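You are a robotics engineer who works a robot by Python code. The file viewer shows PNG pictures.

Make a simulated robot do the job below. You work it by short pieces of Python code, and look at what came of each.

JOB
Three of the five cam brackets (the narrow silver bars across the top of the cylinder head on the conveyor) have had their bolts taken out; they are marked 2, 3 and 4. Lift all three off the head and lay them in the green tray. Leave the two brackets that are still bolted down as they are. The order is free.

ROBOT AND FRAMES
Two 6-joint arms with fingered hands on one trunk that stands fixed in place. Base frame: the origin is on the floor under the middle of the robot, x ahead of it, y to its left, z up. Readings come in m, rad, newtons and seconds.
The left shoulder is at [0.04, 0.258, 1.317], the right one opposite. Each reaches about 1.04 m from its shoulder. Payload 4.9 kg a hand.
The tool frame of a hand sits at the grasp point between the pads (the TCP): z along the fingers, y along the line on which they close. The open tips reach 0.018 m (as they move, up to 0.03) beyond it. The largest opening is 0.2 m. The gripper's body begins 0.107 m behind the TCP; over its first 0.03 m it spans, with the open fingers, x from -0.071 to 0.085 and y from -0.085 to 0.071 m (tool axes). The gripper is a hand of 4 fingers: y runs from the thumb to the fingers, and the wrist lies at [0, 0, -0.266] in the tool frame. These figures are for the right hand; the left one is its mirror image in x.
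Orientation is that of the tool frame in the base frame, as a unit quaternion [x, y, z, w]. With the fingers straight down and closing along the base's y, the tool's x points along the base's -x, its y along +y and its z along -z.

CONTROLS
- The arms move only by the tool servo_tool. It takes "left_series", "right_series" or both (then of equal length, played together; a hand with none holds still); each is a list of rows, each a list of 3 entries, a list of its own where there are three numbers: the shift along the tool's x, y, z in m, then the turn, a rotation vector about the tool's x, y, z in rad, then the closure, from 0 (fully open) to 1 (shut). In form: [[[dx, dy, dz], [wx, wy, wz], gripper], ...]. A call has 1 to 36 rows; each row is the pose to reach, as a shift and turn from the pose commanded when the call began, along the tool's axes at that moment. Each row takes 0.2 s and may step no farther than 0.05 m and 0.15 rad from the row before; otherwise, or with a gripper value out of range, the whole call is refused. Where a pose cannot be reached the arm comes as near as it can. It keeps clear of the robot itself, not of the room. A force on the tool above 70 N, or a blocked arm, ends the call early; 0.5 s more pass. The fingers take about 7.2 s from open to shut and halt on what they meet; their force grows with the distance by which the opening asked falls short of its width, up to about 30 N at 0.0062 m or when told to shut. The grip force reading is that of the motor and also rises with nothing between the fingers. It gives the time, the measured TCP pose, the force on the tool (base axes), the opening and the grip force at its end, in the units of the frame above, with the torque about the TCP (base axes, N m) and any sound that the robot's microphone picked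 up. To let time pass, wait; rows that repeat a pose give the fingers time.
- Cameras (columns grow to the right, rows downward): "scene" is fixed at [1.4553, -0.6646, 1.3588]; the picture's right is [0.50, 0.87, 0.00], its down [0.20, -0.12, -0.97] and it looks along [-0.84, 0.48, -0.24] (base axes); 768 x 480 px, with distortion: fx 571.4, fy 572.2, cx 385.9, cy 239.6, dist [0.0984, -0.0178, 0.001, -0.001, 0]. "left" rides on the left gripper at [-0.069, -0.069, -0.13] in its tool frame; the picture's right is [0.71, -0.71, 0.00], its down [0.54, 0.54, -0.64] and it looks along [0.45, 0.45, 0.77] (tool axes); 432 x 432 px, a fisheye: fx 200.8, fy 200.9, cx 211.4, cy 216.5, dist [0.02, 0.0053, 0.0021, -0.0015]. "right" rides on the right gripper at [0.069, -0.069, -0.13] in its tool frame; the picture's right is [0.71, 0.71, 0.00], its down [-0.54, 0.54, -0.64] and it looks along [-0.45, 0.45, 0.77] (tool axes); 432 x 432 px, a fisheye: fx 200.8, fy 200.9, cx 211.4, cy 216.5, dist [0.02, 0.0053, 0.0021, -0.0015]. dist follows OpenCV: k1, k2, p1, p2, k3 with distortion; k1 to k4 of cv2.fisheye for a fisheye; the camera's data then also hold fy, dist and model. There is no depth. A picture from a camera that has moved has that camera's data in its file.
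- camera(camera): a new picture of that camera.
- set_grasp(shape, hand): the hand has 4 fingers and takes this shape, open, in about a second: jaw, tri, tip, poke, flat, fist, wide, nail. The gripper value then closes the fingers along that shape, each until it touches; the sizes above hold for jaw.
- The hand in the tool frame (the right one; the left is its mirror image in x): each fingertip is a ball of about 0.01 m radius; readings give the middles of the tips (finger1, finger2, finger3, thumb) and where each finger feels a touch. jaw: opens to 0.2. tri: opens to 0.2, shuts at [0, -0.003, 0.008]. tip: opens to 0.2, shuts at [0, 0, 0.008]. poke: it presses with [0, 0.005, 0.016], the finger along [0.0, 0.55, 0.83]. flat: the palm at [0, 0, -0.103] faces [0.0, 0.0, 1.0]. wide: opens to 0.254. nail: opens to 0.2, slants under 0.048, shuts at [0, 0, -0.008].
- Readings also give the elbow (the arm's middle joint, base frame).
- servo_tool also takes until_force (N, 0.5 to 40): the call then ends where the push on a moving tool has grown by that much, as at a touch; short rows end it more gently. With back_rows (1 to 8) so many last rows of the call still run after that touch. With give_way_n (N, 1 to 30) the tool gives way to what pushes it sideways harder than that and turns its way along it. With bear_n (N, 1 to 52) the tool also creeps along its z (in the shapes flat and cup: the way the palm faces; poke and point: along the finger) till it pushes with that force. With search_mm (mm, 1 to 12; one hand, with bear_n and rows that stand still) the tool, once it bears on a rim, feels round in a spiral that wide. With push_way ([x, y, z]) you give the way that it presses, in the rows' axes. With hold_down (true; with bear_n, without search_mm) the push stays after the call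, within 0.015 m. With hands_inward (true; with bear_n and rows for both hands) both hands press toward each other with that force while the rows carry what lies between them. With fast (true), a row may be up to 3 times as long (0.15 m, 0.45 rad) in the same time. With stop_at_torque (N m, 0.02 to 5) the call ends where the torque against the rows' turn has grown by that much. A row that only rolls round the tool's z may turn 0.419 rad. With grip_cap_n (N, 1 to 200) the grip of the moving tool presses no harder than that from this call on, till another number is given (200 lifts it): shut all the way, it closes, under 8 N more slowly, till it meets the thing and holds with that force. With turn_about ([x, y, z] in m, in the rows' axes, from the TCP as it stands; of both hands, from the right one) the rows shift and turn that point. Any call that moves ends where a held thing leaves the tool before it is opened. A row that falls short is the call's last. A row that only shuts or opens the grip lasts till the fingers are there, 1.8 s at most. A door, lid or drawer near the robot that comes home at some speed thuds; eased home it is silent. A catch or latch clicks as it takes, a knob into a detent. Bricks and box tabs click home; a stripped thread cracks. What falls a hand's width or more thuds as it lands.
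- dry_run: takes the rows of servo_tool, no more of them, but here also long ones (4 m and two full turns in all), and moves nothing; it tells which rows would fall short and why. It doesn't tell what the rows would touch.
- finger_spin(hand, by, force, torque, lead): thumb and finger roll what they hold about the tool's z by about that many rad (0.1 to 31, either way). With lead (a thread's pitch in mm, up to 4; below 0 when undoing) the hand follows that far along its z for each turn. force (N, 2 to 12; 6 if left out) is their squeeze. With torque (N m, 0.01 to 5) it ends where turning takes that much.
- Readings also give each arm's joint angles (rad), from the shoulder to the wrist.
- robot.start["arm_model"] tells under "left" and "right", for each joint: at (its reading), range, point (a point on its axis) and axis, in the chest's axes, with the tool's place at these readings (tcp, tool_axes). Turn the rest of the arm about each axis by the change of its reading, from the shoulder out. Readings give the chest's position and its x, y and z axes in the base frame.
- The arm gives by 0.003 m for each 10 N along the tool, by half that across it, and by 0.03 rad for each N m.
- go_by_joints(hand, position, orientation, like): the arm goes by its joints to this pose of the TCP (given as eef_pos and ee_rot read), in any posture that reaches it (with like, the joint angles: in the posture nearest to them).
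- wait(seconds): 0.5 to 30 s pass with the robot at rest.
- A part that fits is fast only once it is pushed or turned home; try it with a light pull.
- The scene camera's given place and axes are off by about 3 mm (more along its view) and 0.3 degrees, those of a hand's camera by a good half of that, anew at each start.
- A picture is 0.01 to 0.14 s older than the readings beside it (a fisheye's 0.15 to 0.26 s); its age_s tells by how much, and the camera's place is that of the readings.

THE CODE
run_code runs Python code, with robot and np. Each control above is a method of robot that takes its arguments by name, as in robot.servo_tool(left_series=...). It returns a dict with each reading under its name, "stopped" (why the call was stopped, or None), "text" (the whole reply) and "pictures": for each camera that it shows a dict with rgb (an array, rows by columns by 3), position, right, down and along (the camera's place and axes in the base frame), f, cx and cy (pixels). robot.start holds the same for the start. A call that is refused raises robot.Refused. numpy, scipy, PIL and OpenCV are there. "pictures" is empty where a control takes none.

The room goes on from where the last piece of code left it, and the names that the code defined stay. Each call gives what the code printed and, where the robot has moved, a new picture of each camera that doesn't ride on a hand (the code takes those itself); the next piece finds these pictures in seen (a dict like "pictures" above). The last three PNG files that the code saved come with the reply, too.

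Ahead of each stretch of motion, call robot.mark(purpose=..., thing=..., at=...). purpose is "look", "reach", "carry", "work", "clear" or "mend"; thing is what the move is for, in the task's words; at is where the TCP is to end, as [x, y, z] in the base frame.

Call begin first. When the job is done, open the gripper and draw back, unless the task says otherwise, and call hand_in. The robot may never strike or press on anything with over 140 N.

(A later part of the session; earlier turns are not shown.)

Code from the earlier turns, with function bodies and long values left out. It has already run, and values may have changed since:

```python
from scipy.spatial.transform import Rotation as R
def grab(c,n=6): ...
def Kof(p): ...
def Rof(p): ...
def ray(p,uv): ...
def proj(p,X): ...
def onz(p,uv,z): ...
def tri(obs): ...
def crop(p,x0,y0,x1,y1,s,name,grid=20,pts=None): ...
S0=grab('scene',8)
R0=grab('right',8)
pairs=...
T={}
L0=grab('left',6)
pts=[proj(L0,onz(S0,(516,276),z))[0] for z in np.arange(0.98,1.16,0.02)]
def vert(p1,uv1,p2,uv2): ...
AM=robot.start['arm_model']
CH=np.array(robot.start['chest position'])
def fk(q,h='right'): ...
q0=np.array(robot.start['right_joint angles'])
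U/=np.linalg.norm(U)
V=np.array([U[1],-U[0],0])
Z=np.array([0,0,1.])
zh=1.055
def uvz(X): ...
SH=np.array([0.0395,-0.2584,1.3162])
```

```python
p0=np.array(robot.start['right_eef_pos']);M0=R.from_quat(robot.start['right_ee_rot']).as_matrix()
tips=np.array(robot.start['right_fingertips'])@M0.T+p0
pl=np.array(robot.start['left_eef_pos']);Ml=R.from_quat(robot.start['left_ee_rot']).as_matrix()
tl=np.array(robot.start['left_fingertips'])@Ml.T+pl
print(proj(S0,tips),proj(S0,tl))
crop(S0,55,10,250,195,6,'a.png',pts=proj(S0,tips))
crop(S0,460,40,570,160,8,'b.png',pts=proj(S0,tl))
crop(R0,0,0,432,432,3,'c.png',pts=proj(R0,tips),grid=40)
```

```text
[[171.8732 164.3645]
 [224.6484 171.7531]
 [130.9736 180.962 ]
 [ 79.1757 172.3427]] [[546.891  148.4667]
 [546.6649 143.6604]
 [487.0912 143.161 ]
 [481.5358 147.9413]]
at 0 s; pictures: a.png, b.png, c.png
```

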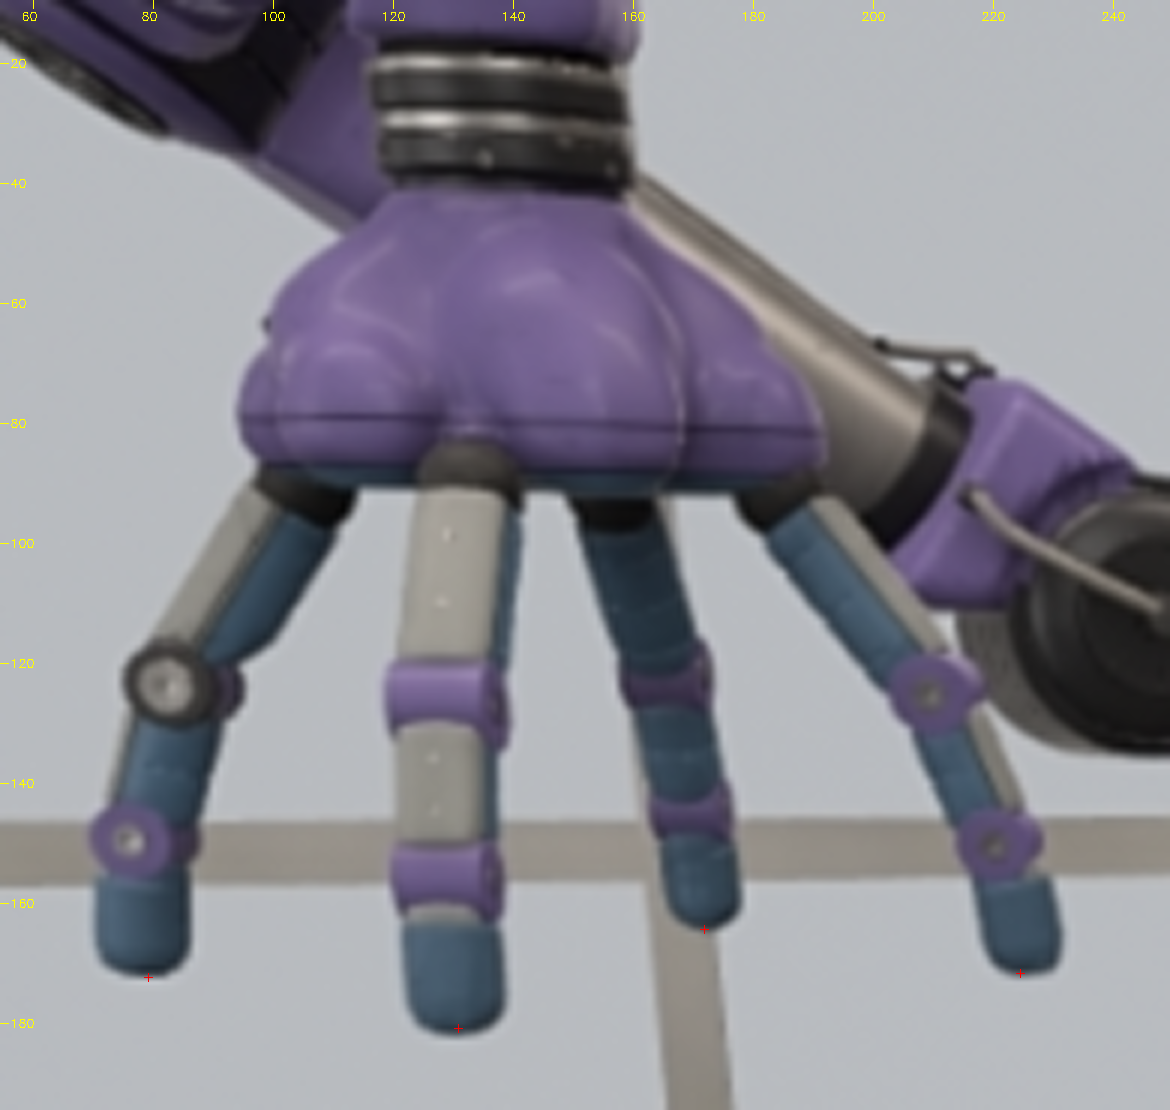

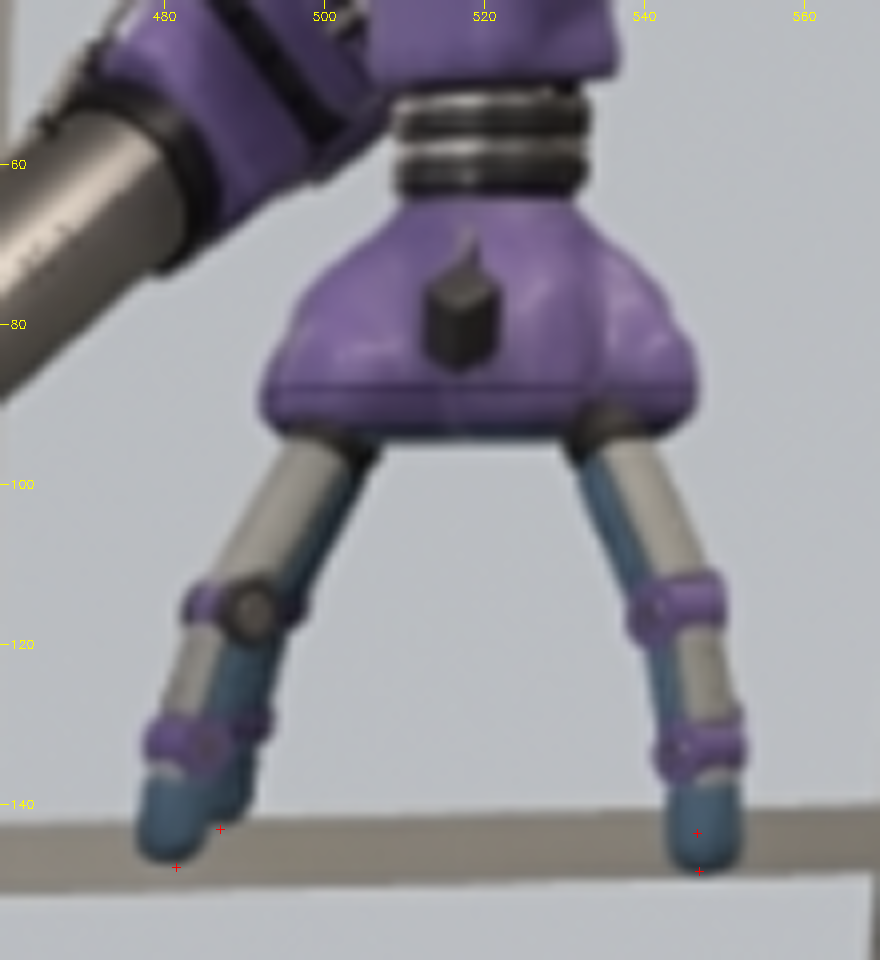

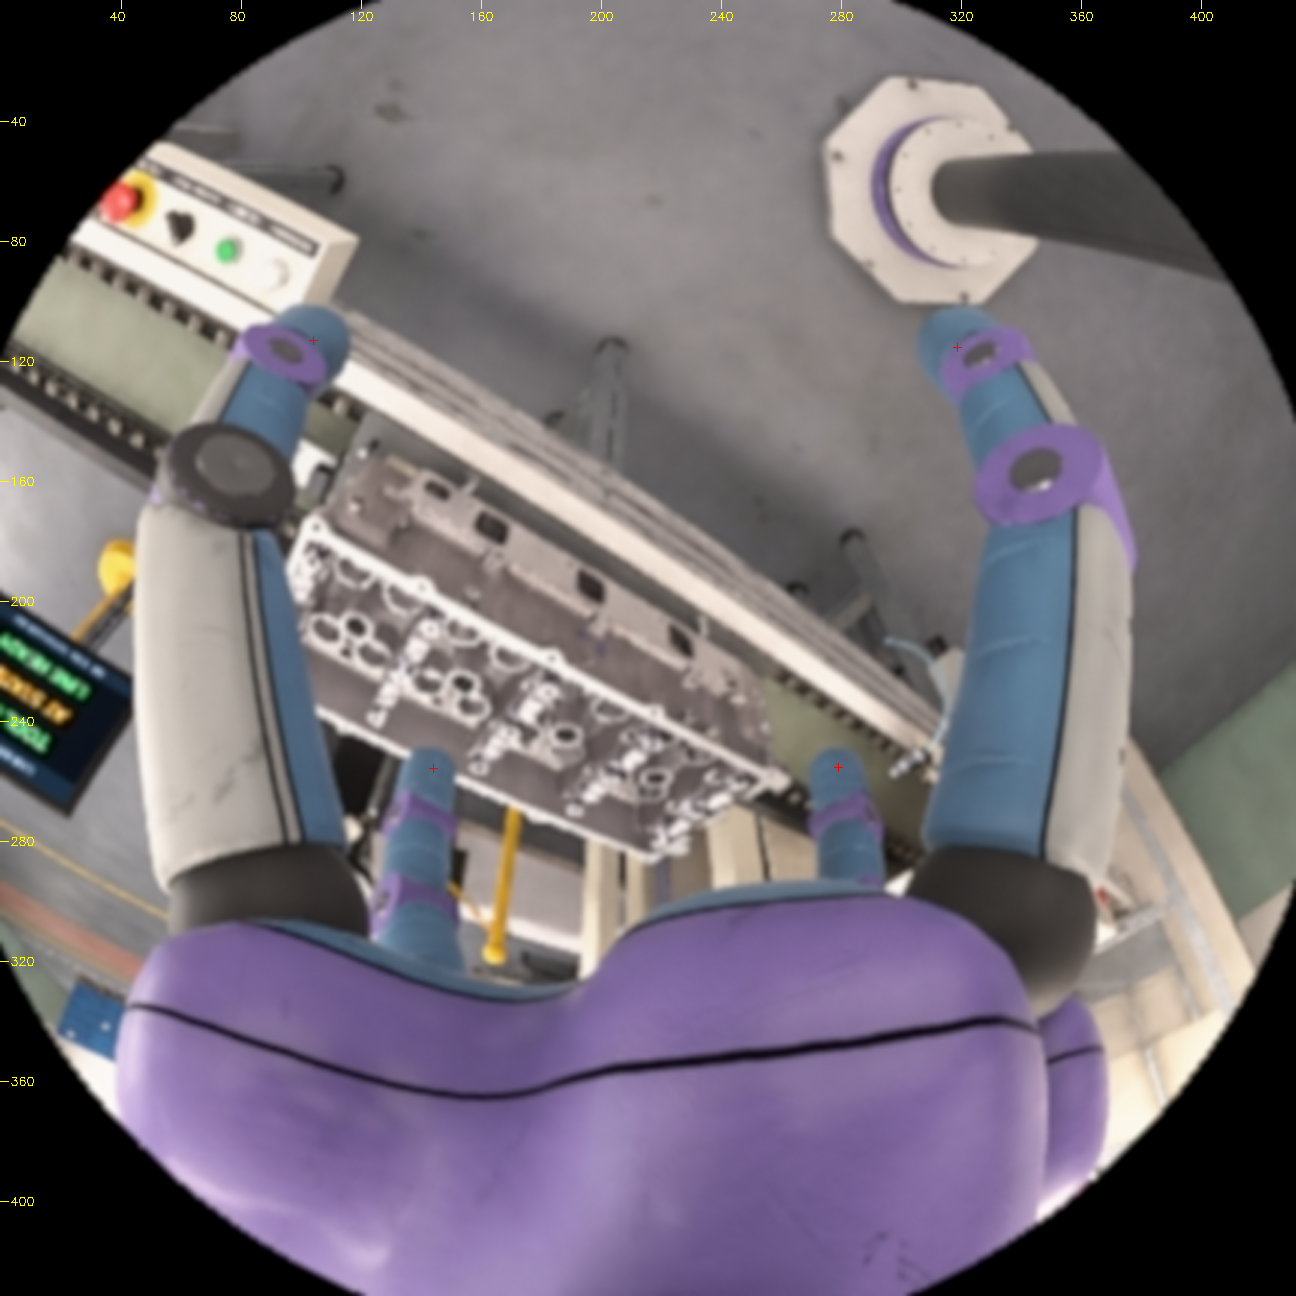

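```python
for zt in [0.018,0.008,-0.103,-0.107,-0.165,-0.211,-0.266]:
    print(zt,proj(S0,p0+M0[:,2]*zt),proj(S0,pl+Ml[:,2]*zt))
print('left cam',proj(S0,L0['position']))
print('shoulders',proj(S0,[[0.0395,-0.2584,1.3162],[0.0395,0.2578,1.3162]]))
print('base in R0',proj(R0,[[0,0,0],[0,0,0.03],[0,0,0.06]]),'in L0',proj(L0,[[0,0,0],[0,0,0.03],[0,0,0.06]]))
def onplane(p,uv,P0,n):
    d=ray(p,uv);return p['position']+d*((P0-p['position'])@n)/(d@n)
for nm,uv in [('th base',(106,88)),('th pip',(85.5,124)),('th dip',(78.5,149.5)),('th end',(78.5,172)),('f2 base',(185,89)),('f2 pip',(211,125)),('f2 dip',(221.5,150)),('f2 end',(225,171.5))]:
    print(nm,(onplane(S0,uv,p0,M0[:,0])-p0)@M0)
crop(S0,200,50,470,210,5,'a.png',pts=proj(S0,[[0.0395,-0.2584,1.3162],[0.0395,0.2578,1.3162],[0.0395,-0.182,1.3162]]))
```

```text
0.018 [[154.4554 177.9994]] [[514.9187 149.6901]]
0.008 [[153.8081 171.7706]] [[515.1497 145.7323]]
-0.103 [[146.023  100.0323]] [[517.8459 100.7333]]
-0.107 [[145.7208  97.3509]] [[517.9477  99.0732]]
-0.165 [[141.1554  57.6341]] [[519.4632  74.6801]]
-0.211 [[137.2815  24.9457]] [[520.7179  54.8862]]
-0.266 [[132.3387 -15.655 ]] [[522.2818  30.6662]]
left cam [[516.1636  87.982 ]]
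shoulders [[240.2925 117.8223]
 [418.8283 115.809 ]]
base in R0 [[311.3705  63.4647]
 [313.34    63.4429]
 [315.3832  63.4285]] in L0 [[284.8299  90.8389]
 [286.3103  91.2779]
 [287.8488  91.7391]]
th base [ 0.     -0.0554 -0.1197]
th pip [ 0.     -0.0914 -0.0657]
th dip [-0.     -0.1064 -0.0269]
th end [ 0.     -0.1108  0.008 ]
f2 base [ 0.      0.0592 -0.1205]
f2 pip [ 0.      0.0937 -0.066 ]
f2 dip [-0.      0.1069 -0.0266]
f2 end [0.     0.1099 0.0081]
at 0 s; pictures: a.png
```

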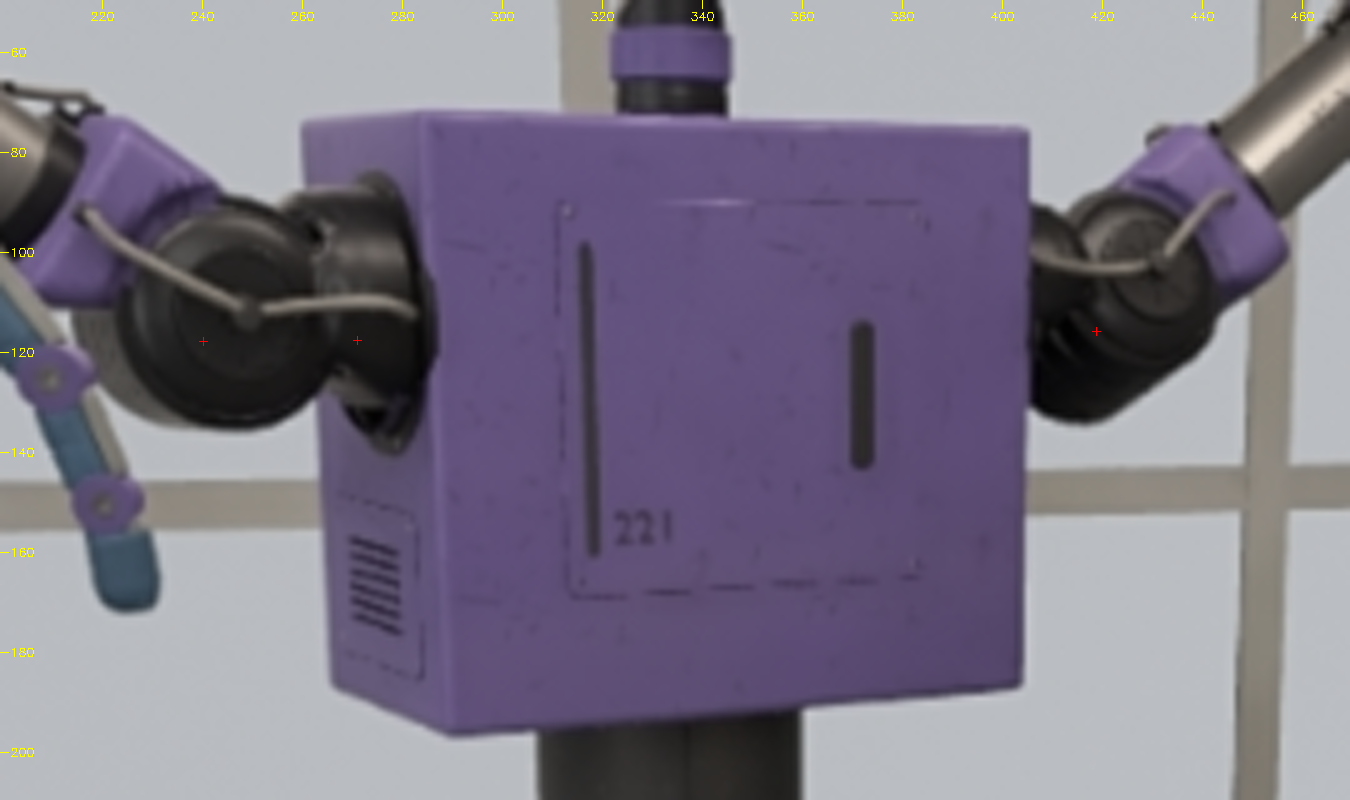

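```python
from scipy.optimize import least_squares
def adj(p,x):
    q=dict(p);M=Rof(p);M2=M@R.from_rotvec(x[3:6]).as_matrix()
    q['position']=p['position']+M@x[:3];q['right'],q['down'],q['along']=M2.T;return q
known=[(tips[0],(171.3,158),.8),(tips[1],(225,164.7),.8),(tips[2],(130,173.5),.8),(tips[3],(78.2,165),.8),
       (tl[0],(547,144),.8),(tl[3],(480.5,143.3),.8),(tl[2],(486.5,138.8),.8),(SH,(241,112),1.)]
knownR=[(tips[0],(318.8,115),1.),(tips[1],(279,257.7),1.),(tips[2],(142.3,258),1.),(tips[3],(103,114.5),1.)]
keys=list(pairs)
def res(x):
    s=adj(S0,x[:6]);r=adj(R0,x[6:12]);o=[x[:3]/[.003,.003,.005],x[3:6]/.0052,x[6:9]/.0018,x[9:12]/.003]
    for X,uv,sg in known:o.append((proj(s,X)[0]-uv)/sg)
    for X,uv,sg in knownR:o.append((proj(r,X)[0]-uv)/sg)
    for i,k in enumerate(keys):
        X=x[12+3*i:15+3*i];o.append((proj(s,X)[0]-pairs[k][0])/.5);o.append((proj(r,X)[0]-pairs[k][1])/.7)
    return np.concatenate(o)
sol=least_squares(res,np.r_[np.zeros(12),np.concatenate([T[k] for k in keys])],x_scale=.003)
xs,xr=sol.x[:6],sol.x[6:12];print(xs,xr,sol.cost);print(sol.fun[12:36])
Sc=adj(S0,xs);Rc=adj(R0,xr)
T2={k:sol.x[12+3*i:15+3*i] for i,k in enumerate(keys)}
for k in keys:print(k,T2[k],uvz(T2[k]))
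for uv in [(309.5,221),(312,228),(314,233)]: print(vert(Sc,(516,276),Rc,uv))
zh=vert(Sc,(516,276),Rc,(312,228))[0][2]
for uv in [(516,276),(621,346)]: print('hood',onz(Sc,uv,zh),uvz(onz(Sc,uv,zh)))
for uv in [(554,282),(627,326),(684,272)]: print('tray bottom',onz(Sc,uv,zh),uvz(onz(Sc,uv,zh)))
for uv in [(554,268.5),(628,310),(685,260),(768,290),(768,299)]: print('tray top',uvz(onz(Sc,uv,zh+.024)))
```

```text
[-0.0018  0.0048 -0.0004 -0.0055  0.0023 -0.0029] [ 0.0004 -0.0013  0.0012 -0.0002  0.0028  0.0001] 11.249453698637046
[ 0.1975 -0.2728 -0.6883  0.5394  0.9252  0.1082  0.5614  0.0959 -0.4545 -0.2759  0.9753 -0.2367  0.3607 -0.3531 -1.1939  0.032  -0.0679  1.0828 -0.5923
 -1.0223  0.3949 -1.1155 -0.8662 -0.6607]
A0 [ 0.6749 -0.6065  1.0359] [-0.3856  0.8214  1.0359]
A2 [ 0.7936 -0.6421  1.0344] [-0.3854  0.9453  1.0344]
B0 [ 0.7054 -0.5044  1.0359] [-0.279   0.821   1.0359]
B2 [ 0.8247 -0.5395  1.0352] [-0.2782  0.9454  1.0352]
C0 [ 0.7353 -0.4014  1.0358] [-0.1718  0.82    1.0358]
C2 [ 0.8556 -0.4363  1.0359] [-0.1705  0.9452  1.0359]
r1 [ 0.6465 -0.6203  1.026 ] [-0.407   0.7982  1.026 ]
r2 [ 0.6787 -0.5099  1.0259] [-0.292   0.797   1.0259]
r3 [ 0.7063 -0.4122  1.0257] [-0.1905  0.7952  1.0257]
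t1 [ 0.7212 -0.6736  1.0084] [-0.4365  0.8851  1.0084]
t2 [ 0.7508 -0.5727  1.0072] [-0.3313  0.8843  1.0072]
t3 [ 0.7803 -0.47    1.0077] [-0.2245  0.8828  1.0077]
t4 [ 0.8112 -0.3674  1.0078] [-0.1173  0.8828  1.0078]
(array([0.7155, 0.032 , 1.0421]), array([0.7155, 0.032 , 0.7767]))
(array([0.7187, 0.029 , 1.0435]), array([0.7187, 0.029 , 0.8191]))
(array([0.7201, 0.0277, 1.0441]), array([0.7201, 0.0277, 0.8483]))
hood [0.7187 0.029  1.0435] [0.2354 0.6797 1.0435]
hood [ 1.0074 -0.0589  1.0435] [0.2347 0.9815 1.0435]
tray bottom [0.7763 0.0627 1.0435] [0.2844 0.725  1.0435]
tray bottom [0.9668 0.0046 1.0435] [0.2837 0.9243 1.0435]
tray bottom [0.8448 0.3122 1.0435] [0.543  0.7186 1.0435]
tray top [0.2834 0.7235 1.0675]
tray top [0.2822 0.925  1.0675]
tray top [0.5384 0.7225 1.0675]
tray top [0.5391 0.8897 1.0675]
tray top [0.5051 0.9232 1.0675]
at 0 s; pictures: none, as the robot has not moved
```

```python
from scipy.spatial.transform import Slerp
U=T2['t4']-T2['t1'];U[2]=0;U/=np.linalg.norm(U);V=np.array([U[1],-U[0],0]);print(np.degrees(np.arctan2(V[1],V[0])))
for k in keys:print(k,uvz(T2[k]))
def W(u,v,z): return u*U+v*V+z*Z
def frame(beta,theta,roll=0):
    b,t=np.radians([beta,theta]);h=np.cos(b)*V+np.sin(b)*U
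    z=np.sin(t)*h-np.cos(t)*Z;d=np.cos(t)*h+np.sin(t)*Z;s=np.cross(Z,h)
    M=np.c_[(s-d)/2**.5,(s+d)/2**.5,z]
    return R.from_rotvec(h*np.radians(roll)).as_matrix()@M
def tcp_for(pinch,M,r=0.025,zt=0.008): return pinch-M@np.array([r/2,-r/2,zt])
cmd={'p':np.array(AM['right']['tcp'])+np.array([0,0,1.3167]),'M':R.from_matrix(np.array(AM['right']['tool_axes']).T).as_matrix(),'g':0.}
def rows_of(path):
    return [[((p-cmd['p'])@cmd['M']).tolist(),R.from_matrix(cmd['M'].T@M).as_rotvec().tolist(),float(g)] for p,M,g in path]
def ease(t): return t*t*(3-2*t)
def seg(a,b,n,e=ease):
    sl=Slerp([0,1],R.from_matrix([a[1],b[1]]))
    return [(a[0]+(b[0]-a[0])*e(i/n),sl(e(i/n)).as_matrix(),a[2]+(b[2]-a[2])*i/n) for i in range(1,n+1)]
def cur(): return (cmd['p'],cmd['M'],cmd['g'])
def show(r):
    print('\n'.join(l for l in r['text'].split('\n') if not l.startswith(('left_','chest'))))
def run(path,**kw):
    global last
    r=robot.servo_tool(right_series=rows_of(path),**kw);last=r
    if r['stopped']:
        cmd['p']=np.array(r['right_eef_pos']);cmd['M']=R.from_quat(r['right_ee_rot']).as_matrix();cmd['g']=path[-1][2]
    else: cmd['p'],cmd['M'],cmd['g']=path[-1]
    show(r);print('stopped',r['stopped'],'err',np.array(r['right_eef_pos'])-path[-1][0],(R.from_quat(r['right_ee_rot'])*R.from_matrix(path[-1][1]).inv()).as_rotvec())
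    return r
BC={k:(T2[k+'0']+T2[k+'2'])/2 for k in 'ABC'}
M=frame(0,40);pre=(tcp_for(BC['C']+Z*0.10,M),M,0.62)
path=seg(cur(),pre,22)
print(pre[0]);print(robot.dry_run(right_series=rows_of(path))['text'])
print(uvz(SH))
for (u,v,b,t) in [(0.36,0.80,40,40),(0.40,0.80,40,40),(0.43,0.80,40,40),(0.43,0.80,40,48),(0.46,0.8,40,52)]:
    M=frame(b,t);p=tcp_for(W(u,v,1.06),M)
    print(u,v,b,t,np.linalg.norm(p-M[:,2]*.266-SH),robot.dry_run(right_series=rows_of([pre,(p+Z*.05,M,.62),(p,M,.62)]))['text'])
```

```text
-16.379673152136395
A0 [-0.3916  0.8186  1.0359]
A2 [-0.3923  0.9424  1.0344]
B0 [-0.285   0.819   1.0359]
B2 [-0.285   0.9434  1.0352]
C0 [-0.1778  0.8187  1.0358]
C2 [-0.1773  0.9439  1.0359]
r1 [-0.4128  0.7952  1.026 ]
r2 [-0.2978  0.7949  1.0259]
r3 [-0.1963  0.7938  1.0257]
t1 [-0.4429  0.8819  1.0084]
t2 [-0.3377  0.8819  1.0072]
t3 [-0.2309  0.8812  1.0077]
t4 [-0.1237  0.8819  1.0078]
[ 0.8035 -0.4212  1.1533]
right hand would fall short: row 13, 14, 15, 16, 17, 18, 19, 20, 21, 22 (row 13: joint 2 at its end (1 is at the shoulder); short by 0.027 m and 0.052 rad; another posture of the arm reaches the last pose)
right fingertips at the last pose, as now bent (base frame): [[0.774, -0.332, 1.098], [0.887, -0.365, 1.197], [0.843, -0.513, 1.197], [0.729, -0.481, 1.097]]
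[-0.2368  0.1108  1.3162]
0.36 0.8 40 40 0.7499482057915825 right hand would fall short: row 1, 2, 3 (row 1: joint 2 at its end (1 is at the shoulder); short by 0.165 m and 0.401 rad; no clear posture reaches the last pose from here)
right fingertips at the last pose, as now bent (base frame): [[0.797, 0.172, 1.022], [0.905, 0.219, 1.121], [0.966, 0.078, 1.121], [0.858, 0.03, 1.021]]
0.4 0.8 40 40 0.7767906693736552 right hand would fall short: row 1, 2, 3 (row 1: joint 2 at its end (1 is at the shoulder); short by 0.165 m and 0.401 rad; no clear posture reaches the last pose from here)
right fingertips at the last pose, as now bent (base frame): [[0.808, 0.211, 1.022], [0.916, 0.258, 1.121], [0.978, 0.117, 1.121], [0.869, 0.068, 1.021]]
0.43 0.8 40 40 0.7976464245001913 right hand would fall short: row 1, 2, 3 (row 1: joint 2 at its end (1 is at the shoulder); short by 0.165 m and 0.401 rad; no clear posture reaches the last pose from here)
right fingertips at the last pose, as now bent (base frame): [[0.816, 0.239, 1.022], [0.924, 0.287, 1.121], [0.986, 0.145, 1.121], [0.878, 0.097, 1.021]]
0.43 0.8 40 48 0.770098629111929 right hand would fall short: row 1, 2, 3 (row 1: joint 2 at its end (1 is at the shoulder); short by 0.165 m and 0.401 rad; no clear posture reaches the last pose from here)
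right fingertips at the last pose, as now bent (base frame): [[0.822, 0.242, 1.016], [0.916, 0.283, 1.131], [0.978, 0.142, 1.131], [0.883, 0.1, 1.015]]
0.46 0.8 40 52 0.7796307410547424 right hand would fall short: row 1, 2, 3 (row 1: joint 2 at its end (1 is at the shoulder); short by 0.165 m and 0.401 rad; no clear posture reaches the last pose from here)
right fingertips at the last pose, as now bent (base frame): [[0.833, 0.272, 1.013], [0.92, 0.31, 1.135], [0.982, 0.168, 1.135], [0.895, 0.13, 1.013]]
at 0 s; pictures: scene
```

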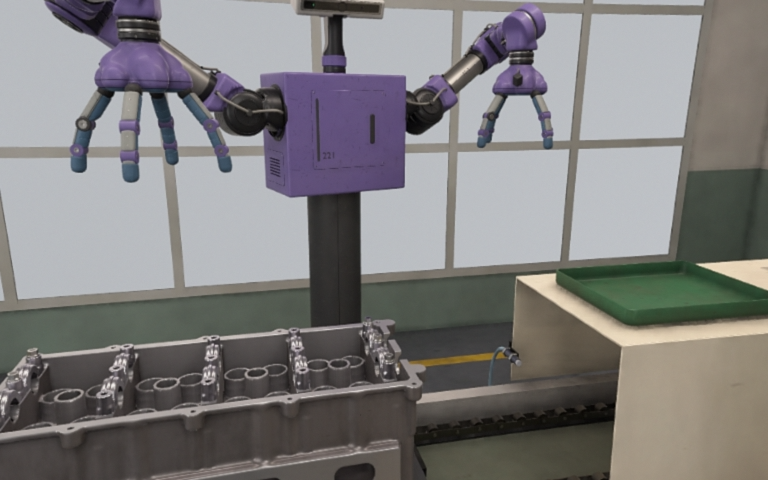

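```python
rng=np.array(AM['right']['range']);act=[0,1,3,4,5,6]
def ik(p,M,qi,h='right'):
    def f(x):
        q=np.zeros(7);q[act]=x;a,B,_=fk(q,h);return np.r_[a-p,0.3*R.from_matrix(B@M.T).as_rotvec()]
    s=least_squares(f,np.clip(np.array(qi)[act],rng[act,0]+1e-4,rng[act,1]-1e-4),bounds=(rng[act,0],rng[act,1]),max_nfev=60)
    q=np.zeros(7);q[act]=s.x;return q,np.linalg.norm(s.fun)
def allik(p,M,n=30):
    out=[];rs=np.random.RandomState(0)
    for i in range(n):
        q,e=ik(p,M,rs.uniform(rng[:,0],rng[:,1]))
        if e<1e-4 and not any(np.abs(q-o).max()<.05 for o in out):out.append(q)
    return out
for nm,(pp,b,t) in {'preC':(BC['C']+Z*.1,0,40),'C':(BC['C']-Z*.007,0,40),'A':(BC['A']-Z*.007,0,40),'tray':(W(.36,.8,1.06),40,40),'tray2':(W(.42,.8,1.06),30,50)}.items():
    M=frame(b,t);print(nm)
    for q in allik(tcp_for(pp,M),M):print('   ',q,fk(q)[2][3])
```

```text
preC
    [0.8507 0.2641 0.     1.4856 2.5397 2.0341 1.8591] [ 0.3319 -0.3558  1.1033]
    [ 0.8506  0.2642  0.      1.4859  0.7588 -2.0345  0.0781] [ 0.3319 -0.3558  1.1033]
C
    [0.6782 0.2618 0.     1.4761 2.6679 1.7808 2.0165] [ 0.2912 -0.3549  1.0561]
    [ 0.6782  0.2619  0.      1.4764  0.6338 -1.7812 -0.0178] [ 0.2912 -0.355   1.0561]
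A
    [-0.8107  2.3927  0.      1.4075 -1.1598  0.2456  2.8422] [ 0.2601 -0.5125  1.4808]
    [ 0.5631  0.7492  0.      1.4074  1.0472 -1.5743 -0.168 ] [ 0.2131 -0.5125  1.1026]
    [-0.8107  2.3929  0.      1.4072  2.107  -0.2458 -0.1777] [ 0.2602 -0.5124  1.4808]
tray
tray2
at 0 s; pictures: none, as the robot has not moved
```

```python
from scipy.optimize import differential_evolution,fsolve
for uv in [(554,268.5),(628,310),(685,260),(768,290),(768,299)]: print('tray top',uvz(onz(Sc,uv,zh+.024)))
LL=np.array([.0646,.0415,.025])
def finger(r,zt=0.008):
    def ch(x):
        a=np.array([x[0],x[0]-x[1],x[0]-1.9*x[1]]);return np.array([.057,-.11])+np.r_[[[0,0]],np.cumsum(np.c_[LL*np.sin(a),LL*np.cos(a)],0)]
    x=fsolve(lambda x:ch(x)[-1]-[r,zt],[.2,.5]);return ch(x)
def handpts(r,zt=0.008,F=None):
    F=finger(r,zt) if F is None else F
    rad=[.014,.013,.0115,.01];P=[];Rr=[]
    for i in range(3):
        for t in np.linspace(0,1,6)[1:]:P.append(F[i]*(1-t)+F[i+1]*t);Rr.append(rad[i]*(1-t)+rad[i+1]*t)
    P=np.array(P);o=np.zeros(len(P))
    return np.r_[np.c_[P[:,0],o,P[:,1]],np.c_[o,-P[:,0],P[:,1]]],np.r_[Rr,Rr]
print(finger(.11),finger(.03))
HP,HR=handpts(.030)
B3=np.c_[U,V,Z]
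TR=dict(u0=.280,u1=.532,v0=.727,v1=.924,zf=1.046,zt=1.0675)
def segd(P,a,b):
    t=np.clip((P-a)@(b-a)/((b-a)@(b-a)),0,1);return np.linalg.norm(P-a-t[:,None]*(b-a),axis=1)
def evalp(x,hg=.016,off=0.,reach=.768):
    c=[];lim=[];prev=[]
    cs=np.array([[TR['u0'],TR['v0']],[TR['u1'],TR['v0']],[TR['u1'],TR['v1']],[TR['u0'],TR['v1']]])
    for i in range(3):
        u,v,b,t=x[4*i:4*i+4];M=frame(b,t);p=tcp_for(W(u,v,TR['zf']+hg),M)
        w=p-M[:,2]*.266-SH;D=np.linalg.norm(w);al=(D*D+.374**2-.4**2)/(2*.374)
        lim+=[reach-D,min(al+.012,D)*np.sin(.39)-w[1]]
        P=(HP@M.T+p)@B3;h=np.array([np.sin(np.radians(b)),np.cos(np.radians(b))]);ce=np.array([u,v])+off*h;e=np.array([ce-.0625*h,ce+.0625*h])
        c.append(min(e[:,0].min()-TR['u0'],TR['u1']-e[:,0].max(),e[:,1].min()-TR['v0'],TR['v1']-e[:,1].max())-.008)
        dw=np.min([segd(P[:,:2],cs[j],cs[(j+1)%4]) for j in (0,3)],0)
        c.append((np.hypot(dw,np.maximum(P[:,2]-TR['zt'],0))-HR).min())
        for a in prev:
            c.append((np.hypot(np.maximum(segd(P[:,:2],*a)-.008,0),np.maximum(P[:,2]-TR['zf']-.021,0))-HR).min())
            c.append(segd(np.linspace(e[0],e[1],9),*a).min()-.016)
        prev.append(e)
    return np.array(c),np.array(lim)
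def cost(x):
    c,l=evalp(x);return -c.min()+10*np.maximum(-l,0).sum()
from scipy.optimize import minimize
import time
def opt(n=12,**kw):
    rs=np.random.RandomState(1);out=[];sc=np.tile([.01,.01,5,5],3)
    base=np.array([[.343,.852,40,45],[.382,.816,52,45],[.408,.77,69,45]])
    for k in range(n):
        x0=base[rs.permutation(3)].ravel()/sc+rs.randn(12)
        s=minimize(lambda y:-y[-1],np.r_[x0,0],constraints={'type':'ineq','fun':lambda y:(lambda c,l:np.r_[c*100-y[-1],l*100])(*evalp(y[:12]*sc,**kw))},method='SLSQP',options=dict(maxiter=60))
        c,l=evalp(s.x[:12]*sc,**kw)
        if l.min()>-1e-3:out.append((c.min(),s.x[:12]*sc))
    return sorted(out,key=lambda a:-a[0])
t0=time.time()
for c,x in opt()[:5]:print(round(c,4),x)
print(time.time()-t0)
```

```text
tray top [0.2781 0.7255 1.0675]
tray top [0.2755 0.927  1.0675]
tray top [0.5331 0.7264 1.0675]
tray top [0.5326 0.8935 1.0675]
tray top [0.4984 0.9268 1.0675]
[[ 0.057  -0.11  ]
 [ 0.092  -0.0557]
 [ 0.1062 -0.0167]
 [ 0.11    0.008 ]] [[ 0.057  -0.11  ]
 [ 0.0656 -0.046 ]
 [ 0.0494 -0.0078]
 [ 0.03    0.008 ]]
-0.0086 [ 0.3685  0.81   71.872  50.8924  0.338   0.8674 43.0743 46.0603  0.358   0.7577 63.4196 49.3916]
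-0.0091 [ 0.3695  0.762  65.4638 44.4599  0.3788  0.8321 48.5566 47.5617  0.3378  0.8802 44.3336 49.6351]
-0.0093 [ 0.368   0.7662 63.3979 52.3027  0.3659  0.8228 55.4641 43.0447  0.3375  0.872  44.9213 47.4305]
-0.0115 [ 0.3475  0.8495 36.6974 43.3196  0.3682  0.8185 50.9263 41.2395  0.4058  0.764  71.3111 42.4001]
-0.0118 [ 0.3329  0.845  34.6186 39.9302  0.3844  0.7814 63.9149 48.1868  0.3734  0.8337 46.4482 45.9061]
1.7938761711120605
at 0 s; pictures: none, as the robot has not moved
```

```python
def finger2(r,zt=0.008,k=1.0):
    def ch(x):
        a=np.array([x[0],x[0]-x[1],x[0]-k*x[1]]);return np.array([.057,-.11])+np.r_[[[0,0]],np.cumsum(np.c_[LL*np.sin(a),LL*np.cos(a)],0)]
    x=fsolve(lambda x:ch(x)[-1]-[r,zt],[.2,.5]);return ch(x)
for e in [.2,.3,.4,.6,.8]:
    q=np.array([1.3,-.40,0,e,0,0,0]);w=fk(q)[2][5]-SH;D=np.linalg.norm(w);print(e,D,w[1],min((D*D+.374**2-.4**2)/(2*.374)+.012,D)*np.sin(.39))
def evalq(x,HP,HR,hg=.016,off=(0,0,0),reach=.769):
    c=[];lim=[];prev=[]
    cs=np.array([[TR['u0'],TR['v0']],[TR['u1'],TR['v0']],[TR['u1'],TR['v1']],[TR['u0'],TR['v1']]])
    for i in range(3):
        u,v,b,t,ro=x[5*i:5*i+5];M=frame(b,t,ro);p=tcp_for(W(u,v,TR['zf']+hg+.008*abs(np.sin(np.radians(ro)))),M)
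        w=p-M[:,2]*.266-SH;D=np.linalg.norm(w);al=(D*D+.374**2-.4**2)/(2*.374)
        lim+=[reach-D,min(al+.005,D)*np.sin(.395)-w[1]]
        P=(HP@M.T+p)@B3;h=np.array([np.sin(np.radians(b)),np.cos(np.radians(b))]);ce=np.array([u,v])+off[i]*h;e=np.array([ce-.0625*h,ce+.0625*h])
        c+=list(np.array([e[:,0].min()-TR['u0'],TR['u1']-e[:,0].max(),e[:,1].min()-TR['v0'],TR['v1']-e[:,1].max()])-.008-.004)
        for j in (0,3):
            dw=segd(P[:,:2],cs[j],cs[(j+1)%4])
            c.append((np.hypot(dw,np.maximum(P[:,2]-TR['zt'],0))-HR).min())
        for a in prev:
            c.append((np.hypot(np.maximum(segd(P[:,:2],*a)-.008,0),np.maximum(P[:,2]-TR['zf']-.021,0))-HR).min())
            c.append(segd(np.linspace(e[0],e[1],9),*a).min()-.016)
        prev.append(e)
    return np.array(c),np.array(lim)
import itertools
def opt2(HP,HR,rl=10,n=2,**kw):
    rs=np.random.RandomState(1);out=[];sc=np.tile([.01,.01,5,5,5],3)
    base=np.array([[.338,.862,43,45,0],[.372,.826,55,45,0],[.39,.775,72,45,0]])
    for pm in list(itertools.permutations(range(3)))*n:
        x0=base[list(pm)].ravel()/sc+.5*rs.randn(15)
        s=minimize(lambda y:-y[-1],np.r_[x0,0],bounds=[(None,None),(None,None),(None,None),(5,11),(-rl/5,rl/5)]*3+[(None,None)],constraints={'type':'ineq','fun':lambda y:(lambda c,l:np.r_[c*100-y[-1],l*100])(*evalq(y[:15]*sc,HP,HR,**kw))},method='SLSQP',options=dict(maxiter=80))
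        c,l=evalq(s.x[:15]*sc,HP,HR,**kw)
        if l.min()>-1e-3:out.append((c.min(),s.x[:15]*sc))
    return sorted(out,key=lambda a:-a[0])
for k in [1.0,1.9]:
    hp,hr=handpts(0,F=finger2(.028,k=k))
    for rl in [0.01,10]:
        for off in [0,.016,.046]:
            c,x=opt2(hp,hr,rl=rl,off=(off,)*3)[0];print(k,rl,off,round(c,4),np.round(x,3).tolist())
```

```text
0.2 0.7736787561609508 0.29973549299397584 0.29414370011929075
0.3 0.7721319502150571 0.2971445962397836 0.29355562241821836
0.4 0.7686571789429775 0.2930373330500894 0.2922345546353709
0.6 0.7559634009129479 0.28045260201852895 0.28480212203925026
0.8 0.735724665138765 0.262483013412107 0.26945741232256715
1.0 0.01 0 -0.004 [0.338, 0.851, 52.789, 43.716, -0.01, 0.331, 0.797, 43.446, 30.046, 0.01, 0.374, 0.77, 64.046, 34.598, 0.01]
1.0 0.01 0.016 -0.0006 [0.403, 0.837, 57.856, 54.975, -0.01, 0.37, 0.778, 60.355, 34.793, 0.01, 0.332, 0.82, 45.628, 34.606, -0.01]
1.0 0.01 0.046 0.0048 [0.406, 0.842, 52.91, 55.0, -0.01, 0.362, 0.829, 43.569, 41.178, -0.01, 0.34, 0.786, 66.026, 32.989, -0.01]
1.0 10 0 0.004 [0.347, 0.868, 54.943, 46.854, -10.0, 0.41, 0.786, 52.438, 43.991, 10.0, 0.367, 0.826, 32.418, 40.572, 10.0]
1.0 10 0.016 0.0077 [0.405, 0.848, 44.173, 55.0, 4.541, 0.373, 0.781, 44.173, 34.445, 10.0, 0.34, 0.843, 58.053, 39.412, -10.0]
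1.0 10 0.046 0.0095 [0.398, 0.842, 55.761, 53.493, -1.806, 0.381, 0.795, 53.95, 41.594, 10.0, 0.341, 0.834, 55.759, 37.448, -10.0]
1.9 0.01 0 -0.0096 [0.358, 0.77, 59.786, 55.0, -0.01, 0.338, 0.88, 49.458, 54.554, -0.001, 0.358, 0.83, 52.119, 43.904, 0.009]
1.9 0.01 0.016 -0.0091 [0.344, 0.765, 59.757, 46.458, -0.01, 0.335, 0.869, 55.916, 49.521, 0.01, 0.351, 0.828, 49.12, 40.984, 0.01]
1.9 0.01 0.046 0.0077 [0.421, 0.818, 57.018, 53.246, 0.01, 0.373, 0.844, 56.397, 49.862, -0.01, 0.354, 0.801, 55.416, 35.834, -0.01]
1.9 10 0 -0.0071 [0.389, 0.812, 77.533, 54.835, -9.458, 0.336, 0.86, 27.686, 43.735, 2.226, 0.414, 0.777, 60.072, 44.647, 6.169]
1.9 10 0.016 -0.0075 [0.373, 0.82, 58.008, 49.918, -4.645, 0.338, 0.862, 42.795, 44.662, 2.467, 0.4, 0.776, 65.304, 41.326, 0.445]
1.9 10 0.046 0.0093 [0.406, 0.846, 59.342, 55.0, -10.0, 0.357, 0.851, 61.395, 45.362, -10.0, 0.375, 0.797, 59.012, 43.478, 10.0]
at 0 s; pictures: none, as the robot has not moved
```

```python
M=frame(0,42);ppre=tcp_for(BC['C']+Z*0.125,M)
qa,e=ik(ppre,M,[0.8506,0.2642,0,1.4859,0.7588,-2.0345,0.0781]);print(ppre,qa,e)
q=qa
M2=frame(54,46,-5);p2=tcp_for(W(.35,.86,1.063),M2)
for p_,M_,g in seg((ppre,M,0),(p2+Z*.05,M2,0),6)+[(p2,M2,0)]:
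    q,e=ik(p_,M_,q);print(q,round(e,4),fk(q)[2][3])
for t in np.linspace(0,1,9):
    a,B,pp=fk(q0+(qa-q0)*t);print(round(t,2),a,B[:,2],pp[3],round(segd(a[None],p0,ppre)[0],3))
print(ray(Rc,(20,235)))
```

```text
[ 0.8029 -0.4211  1.1786] [ 0.8703  0.2653  0.      1.511   0.7611 -2.0494  0.0838] 1.3007991649331882e-10
[ 0.8688  0.1996  0.      1.5117  0.7258 -2.026   0.0246] 0.0 [ 0.3399 -0.3324  1.105 ]
[ 0.8762  0.0395  0.      1.4744  0.631  -1.9418 -0.1395] 0.0 [ 0.347  -0.2731  1.1027]
[ 0.9168 -0.1395  0.      1.3377  0.5227 -1.7857 -0.3641] 0.0 [ 0.3527 -0.2065  1.1174]
[ 1.0191 -0.2673  0.      1.074   0.4572 -1.5761 -0.5865] 0.0 [ 0.3632 -0.1598  1.1555]
[ 1.1963 -0.3275  0.      0.6978  0.4446 -1.3317 -0.7778] 0.0 [ 0.3803 -0.1383  1.2175]
[ 1.3689 -0.341   0.      0.3665  0.4587 -1.1333 -0.8988] 0.0 [ 0.3906 -0.1336  1.2778]
[ 1.3285 -0.3385  0.      0.3151  0.4293 -1.0279 -0.9572] 0.0 [ 0.3891 -0.1344  1.2636]
0.0 [ 0.4599 -0.5238  1.2532] [ 0.0015 -0.0005 -1.    ] [ 0.0627 -0.5653  1.5297] 0.001
0.12 [ 0.5672 -0.4782  1.2811] [ 0.4517  0.3536 -0.8191] [ 0.0522 -0.6068  1.4532] 0.052
0.25 [ 0.6535 -0.4645  1.3777] [ 0.7804  0.5285 -0.3342] [ 0.0594 -0.6285  1.3703] 0.163
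0.38 [ 0.6991 -0.5196  1.4811] [0.9059 0.3739 0.199 ] [ 0.0846 -0.6293  1.2887] 0.278
0.5 [ 0.7183 -0.6211  1.5163] [ 0.8817 -0.035   0.4706] [ 0.1255 -0.6089  1.2158] 0.346
0.62 [ 0.7399 -0.6992  1.4554] [ 0.8271 -0.4399  0.35  ] [ 0.1775 -0.5687  1.1581] 0.347
0.75 [ 0.7746 -0.6897  1.3371] [ 0.801  -0.5973 -0.0406] [ 0.2347 -0.5108  1.1199] 0.283
0.88 [ 0.8036 -0.5817  1.2296] [ 0.7592 -0.4604 -0.4601] [ 0.2899 -0.4386  1.1037] 0.159
1.0 [ 0.8029 -0.4211  1.1786] [ 0.642  -0.1887 -0.7431] [ 0.336  -0.3562  1.1091] 0.0
[ 0.6972 -0.5919 -0.4043]
at 0 s; pictures: none, as the robot has not moved
```

```python
robot.mark(purpose='reach',thing='loose cam bracket nearest the tray',at=ppre.tolist())
try:
    r=robot.go_by_joints(hand='right',position=ppre.tolist(),orientation=R.from_matrix(M).as_quat().tolist(),like=qa.tolist());show(r);last=r
    cmd['p'],cmd['M']=ppre,M
except robot.Refused as ex: print('refused',ex)
```

```text
refused it found no way there; nothing moved
at 0 s; pictures: scene
```

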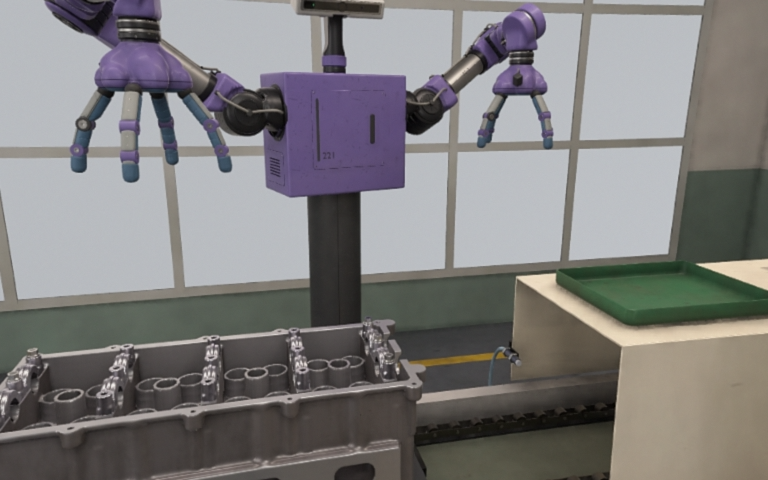

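```python
def jpath(qa_,qb_,n=12):
    o=[fk(qa_+(qb_-qa_)*t) for t in np.linspace(0,1,n+1)]
    P=np.array([a[0] for a in o]);rot=sum(R.from_matrix(o[i][1].T@o[i+1][1]).magnitude() for i in range(n))
    return P,np.linalg.norm(np.diff(P,axis=0),axis=1).sum(),rot,segd(P,P[0],P[-1]).max(),min(P[0,2],P[-1,2])-P[:,2].min()
best={}
for k in 'AC':
    pt=tcp_for(BC[k]+Z*0.125,M);qt,e=ik(pt,M,qa);print(k,qt,e,'direct',jpath(q0,qt)[1:])
    def cst(x):
        qm=np.zeros(7);qm[act]=x;a,B,_=fk(qm);P,l,ro,dv,sk=jpath(qm,qt,8)
        return np.linalg.norm(a-p0)+l+.1*(ro+R.from_matrix(M0.T@B).magnitude())+10*max(dv-.15,0)+10*max(sk-.02,0)+10*max(1.2-a[2],0)+.01*np.sum((qm-qt)**2)
    s=minimize(cst,np.array([0,1.9,1.5,-1.0,.9,1.2]),bounds=[(-1,2),(1.8,2.5),(.8,2.3),(-2.8,2.8),(.45,2.5),(-3,3)],method='SLSQP')
    qm=np.zeros(7);qm[act]=s.x;best[k]=(qm,qt,pt);print(s.fun,qm,jpath(qm,qt)[1:])
    for t in np.linspace(0,1,7):
        a,B,pp=fk(qm+(qt-qm)*t);print('  ',a,B[:,2],pp[3])
```

```text
A [ 0.769   0.7714  0.      1.4432  1.162  -1.8394 -0.0702] 9.301235886271173e-11 direct (np.float64(1.054331910815782), 4.14290800684635, np.float64(0.36251938477783635), np.float64(0.0))
0.7260830345733146 [-0.3957  1.8     0.      1.7577  2.047   0.45   -1.2268] (np.float64(0.1034459283567416), 0.9301498288971406, np.float64(0.01597021911155992), np.float64(0.015570191850851511))
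   [ 0.7298 -0.5713  1.2   ] [ 0.9965  0.037  -0.0751] [ 0.1024 -0.6218  1.3818]
   [ 0.727  -0.579   1.2097] [ 0.9817  0.1168 -0.1506] [ 0.0759 -0.6309  1.3307]
   [ 0.7251 -0.5931  1.2016] [ 0.9562  0.1356 -0.2596] [ 0.0719 -0.6292  1.2736]
   [ 0.7274 -0.6095  1.1842] [ 0.9161  0.1019 -0.3877] [ 0.0912 -0.6165  1.2191]
   [ 0.7332 -0.623   1.1677] [ 0.8533  0.0295 -0.5205] [ 0.1311 -0.5933  1.1756]
   [ 0.7395 -0.6293  1.1623] [ 0.7618 -0.0693 -0.6441] [ 0.1862 -0.5604  1.15  ]
   [ 0.7417 -0.6265  1.1779] [ 0.642  -0.1887 -0.7431] [ 0.2491 -0.5185  1.1467]
C [ 0.8703  0.2653  0.      1.511   0.7611 -2.0494  0.0838] 1.3007991649331882e-10 direct (np.float64(1.0460179968214252), 4.323330260859455, np.float64(0.3539868107898633), np.float64(0.0))
1.4377687502622685 [-0.0558  1.8     0.      1.3128 -0.8088  0.8927  0.9773] (np.float64(0.664400988341763), 2.5923833591268806, np.float64(0.15194376261664022), np.float64(0.018414906367989703))
   [ 0.6718 -0.6762  1.2756] [ 0.8187  0.2837 -0.4992] [ 0.0769 -0.6218  1.399 ]
   [ 0.7162 -0.7272  1.3313] [ 0.9945  0.0939 -0.0468] [ 0.0731 -0.6314  1.3095]
   [ 0.7284 -0.789   1.3418] [ 0.9469 -0.2575  0.1923] [ 0.0972 -0.6168  1.2237]
   [ 0.7392 -0.8097  1.287 ] [ 0.8225 -0.561   0.0937] [ 0.1454 -0.5788  1.1535]
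   [ 0.7678 -0.7457  1.2064] [ 0.7413 -0.6318 -0.2263] [ 0.209  -0.52    1.1084]
   [ 0.7989 -0.6     1.1602] [ 0.7005 -0.4565 -0.5486] [ 0.2767 -0.4441  1.0935]
   [ 0.8029 -0.4211  1.1786] [ 0.642  -0.1887 -0.7431] [ 0.336  -0.3562  1.1091]
at 0 s; pictures: none, as the robot has not moved
```

```python
qm_,qt,pt=best['A']
for q6min in [.35]:
    def cst(x):
        qm=np.zeros(7);qm[act]=x;P1,l1,r1,_,_=jpath(q0,qm,5);P,l,ro,dv,sk=jpath(qm,qt,8)
        return l1+l+.1*(ro+r1)+10*max(dv-.14,0)+10*max(sk-.02,0)+10*max(1.2-P[0,2],0)
    s=minimize(cst,np.array([0,1.9,1.5,-1.0,.9,1.2]),bounds=[(-1,2),(1.8,2.5),(.8,2.3),(-2.8,2.8),(q6min,2.5),(-3,3)],method='SLSQP')
    qm=np.zeros(7);qm[act]=s.x;print(s.fun,qm,jpath(q0,qm)[1:],jpath(qm,qt)[1:])
    for a_,b_ in [(q0,qm),(qm,qt)]:
      for t in np.linspace(0,1,7):
        a,B,pp=fk(a_+(b_-a_)*t);print('  ',a,B[:,2],(B[:,0]-B[:,1])/2**.5,pp[3])
n=16
path1=[(*fk(q0+(qm-q0)*ease(i/n))[:2],.46*i/n) for i in range(1,n+1)]
print(robot.dry_run(right_series=rows_of(path1))['text'])
```

```text
1.2825085746652913 [-0.2331  1.8     0.      1.0783 -0.7813  0.814   1.3157] (np.float64(0.39086184076243974), 1.130970689867052, np.float64(0.06981911608410162), np.float64(0.0)) (np.float64(0.5533652921760193), 2.323550327050473, np.float64(0.140609402561636), np.float64(0.012143663533586091))
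   [ 0.4599 -0.5238  1.2532] [ 0.0015 -0.0005 -1.    ] [-0.9355 -0.3533 -0.0012] [ 0.0627 -0.5653  1.5297]
   [ 0.509  -0.5419  1.2453] [ 0.1407  0.123  -0.9824] [-0.9183 -0.3548 -0.1759] [ 0.0725 -0.578   1.5088]
   [ 0.5556 -0.5707  1.2398] [ 0.2928  0.2127 -0.9322] [-0.8838 -0.3121 -0.3488] [ 0.0804 -0.5894  1.4867]
   [ 0.5966 -0.6129  1.2355] [ 0.4497  0.255  -0.856 ] [-0.8294 -0.2366 -0.5062] [ 0.0863 -0.5996  1.4636]
   [ 0.6284 -0.6697  1.2304] [ 0.5998  0.2403 -0.7632] [-0.7555 -0.1439 -0.6391] [ 0.0901 -0.6084  1.4399]
   [ 0.6465 -0.7408  1.2225] [ 0.7289  0.1655 -0.6644] [-0.6665 -0.0505 -0.7438] [ 0.0916 -0.6158  1.4156]
   [ 0.6465 -0.824   1.2104] [ 0.8213  0.0345 -0.5694] [-0.5704  0.0297 -0.8209] [ 0.0909 -0.6218  1.3911]
   [ 0.6465 -0.824   1.2104] [ 0.8213  0.0345 -0.5694] [-0.5704  0.0297 -0.8209] [ 0.0909 -0.6218  1.3911]
   [ 0.6806 -0.8628  1.2788] [ 0.9762 -0.1351 -0.1696] [-0.1707  0.0034 -0.9853] [ 0.0736 -0.6309  1.3355]
   [ 0.6766 -0.9134  1.308 ] [ 0.9077 -0.4163  0.0535] [ 0.0674  0.0188 -0.9976] [ 0.0764 -0.6292  1.2774]
   [ 0.6682 -0.9352  1.2757] [ 0.7613 -0.6482 -0.0157] [ 0.0851  0.1238 -0.9887] [ 0.0989 -0.6165  1.2236]
   [ 0.6836 -0.8911  1.2112] [ 0.6723 -0.6818 -0.2883] [-0.0834  0.3172 -0.9447] [ 0.1386 -0.5933  1.1808]
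   [ 0.7176 -0.7771  1.1679] [ 0.6561 -0.491  -0.5731] [-0.3966  0.4217 -0.8154] [ 0.1907 -0.5604  1.154 ]
   [ 0.7417 -0.6265  1.1779] [ 0.642  -0.1887 -0.7431] [-0.713   0.2096 -0.6691] [ 0.2491 -0.5185  1.1467]
every row is in reach
right fingertips at the last pose, as now bent (base frame): [[0.608, -0.744, 1.146], [0.696, -0.749, 1.273], [0.698, -0.903, 1.266], [0.61, -0.899, 1.139]]
at 0 s; pictures: scene
```

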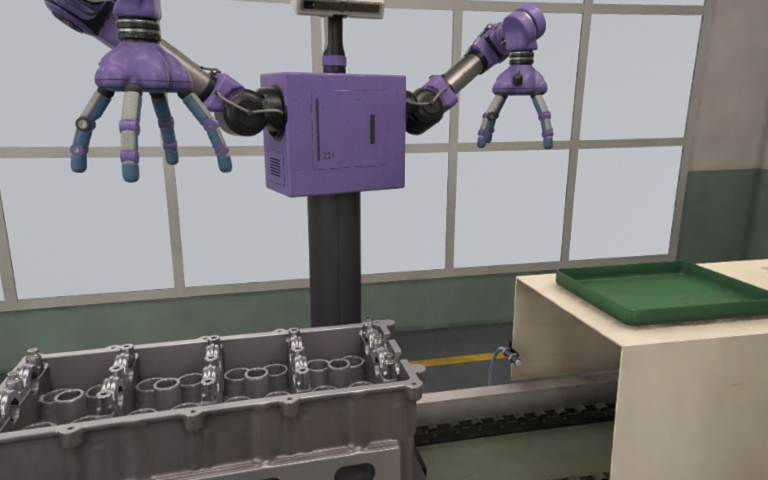

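```python
t0=time.time()
def cst(x):
    qm=np.zeros(7);qm[act]=x;P1,l1,r1,d1,s1=jpath(q0,qm,8);P,l,ro,dv,sk=jpath(qm,qt,8)
    return l1+l+.1*(ro+r1)+10*max(dv-.15,0)+10*max(sk-.03,0)+10*max(d1-.15,0)+10*max(s1-.03,0)+10*max(1.18-P[0,2],0)
for x0 in [[-.4,1.8,1.75,2.0,.1,-1.0],[0,1.9,1.7,0,0,.8],[-.6,2.2,1.6,1,-.2,.8]]:
    s=minimize(cst,np.array(x0),bounds=[(-1,2),(.5,2.5),(.8,2.3),(-2.8,2.8),(-2.5,2.5),(-3,3)],method='SLSQP')
    qm=np.zeros(7);qm[act]=s.x;print(round(s.fun,3),qm,np.array(jpath(q0,qm)[1:]),np.array(jpath(qm,qt)[1:]),fk(qm)[0],fk(qm)[1][:,2])
# straight Cartesian first leg, followed by continuous IK
def follow(path,q):
    Q=[]
    for p_,M_,g in path:
        q,e=ik(p_,M_,q);Q.append(np.r_[q,e])
    return np.array(Q)
a,B,_=fk(qm_)
print(follow(seg(cur(),(a,B,0),20),q0))
print(time.time()-t0)
```

```text
1.341 [-0.1017  2.0188  0.      1.9813  1.4384  0.0089 -0.936 ] [0.5305 2.5725 0.15   0.0062] [0.4235 1.3616 0.1161 0.    ] [ 0.6965 -0.3821  1.3111] [ 0.8949  0.3637 -0.2585]
1.033 [ 0.045   1.1142  0.      1.6501  0.208  -0.0316  0.1111] [0.4811 2.4445 0.15   0.    ] [0.1917 1.1965 0.0678 0.0114] [ 0.7433 -0.5813  1.1875] [0.9968 0.0494 0.0631]
1.02 [ 0.0718  0.9167  0.      1.7885  0.0266 -0.2014  0.393 ] [0.4575 2.4836 0.1305 0.    ] [0.1963 1.2166 0.0375 0.0116] [ 0.7448 -0.5033  1.18  ] [0.9943 0.0319 0.1013]
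[[ 0.0469  2.1723  0.      1.7805 -1.5313  1.7961  1.6087  0.    ]
 [ 0.0601  2.1497  0.      1.7841 -1.5399  1.774   1.6308  0.    ]
 [ 0.0821  2.1111  0.      1.7903 -1.5582  1.7418  1.6653  0.    ]
 [ 0.1143  2.0537  0.      1.7998 -1.593   1.7055  1.7097  0.    ]
 [ 0.1599  1.9711  0.      1.8126 -1.6557  1.6758  1.7601  0.    ]
 [ 0.2307  1.8449  0.      1.8285 -1.7731  1.6793  1.8063  0.    ]
 [ 0.3994  1.5707  0.      1.841  -2.0929  1.864   1.7777  0.0018]
 [ 0.3701  1.5707  0.      1.8298 -2.0432  1.7123  1.8583  0.0113]
 [ 0.3334  1.5707  0.      1.8193 -1.9981  1.5497  1.9407  0.0205]
 [ 0.2888  1.5707  0.      1.81   -1.9587  1.3756  2.0263  0.0289]
 [ 0.2355  1.5707  0.      1.8022 -1.9274  1.1887  2.1181  0.0357]
 [ 0.1729  1.5707  0.      1.7964 -1.9087  0.9883  2.2212  0.0401]
 [ 0.1013  1.5707  0.      1.7924 -1.9132  0.7756  2.3457  0.0412]
 [ 0.0231  1.5707  0.      1.7896 -1.9656  0.5584  2.5131  0.0383]
 [-0.0541  1.5707  0.      1.787  -2.1286  0.3601  2.7769  0.0314]
 [-0.0775  1.5229  0.      1.7762 -2.3439  0.2567  3.002   0.0221]
 [-0.0414  1.4197  0.      1.7602 -2.4245  0.2358  3.002   0.0151]
 [-0.0094  1.3358  0.      1.7465 -2.4929  0.2242  3.002   0.0107]
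 [ 0.0117  1.2824  0.      1.736  -2.536   0.2155  3.002   0.0084]
 [ 0.0192  1.2638  0.      1.7319 -2.5508  0.212   3.002   0.0076]]
2.7842235565185547
at 0 s; pictures: none, as the robot has not moved
```

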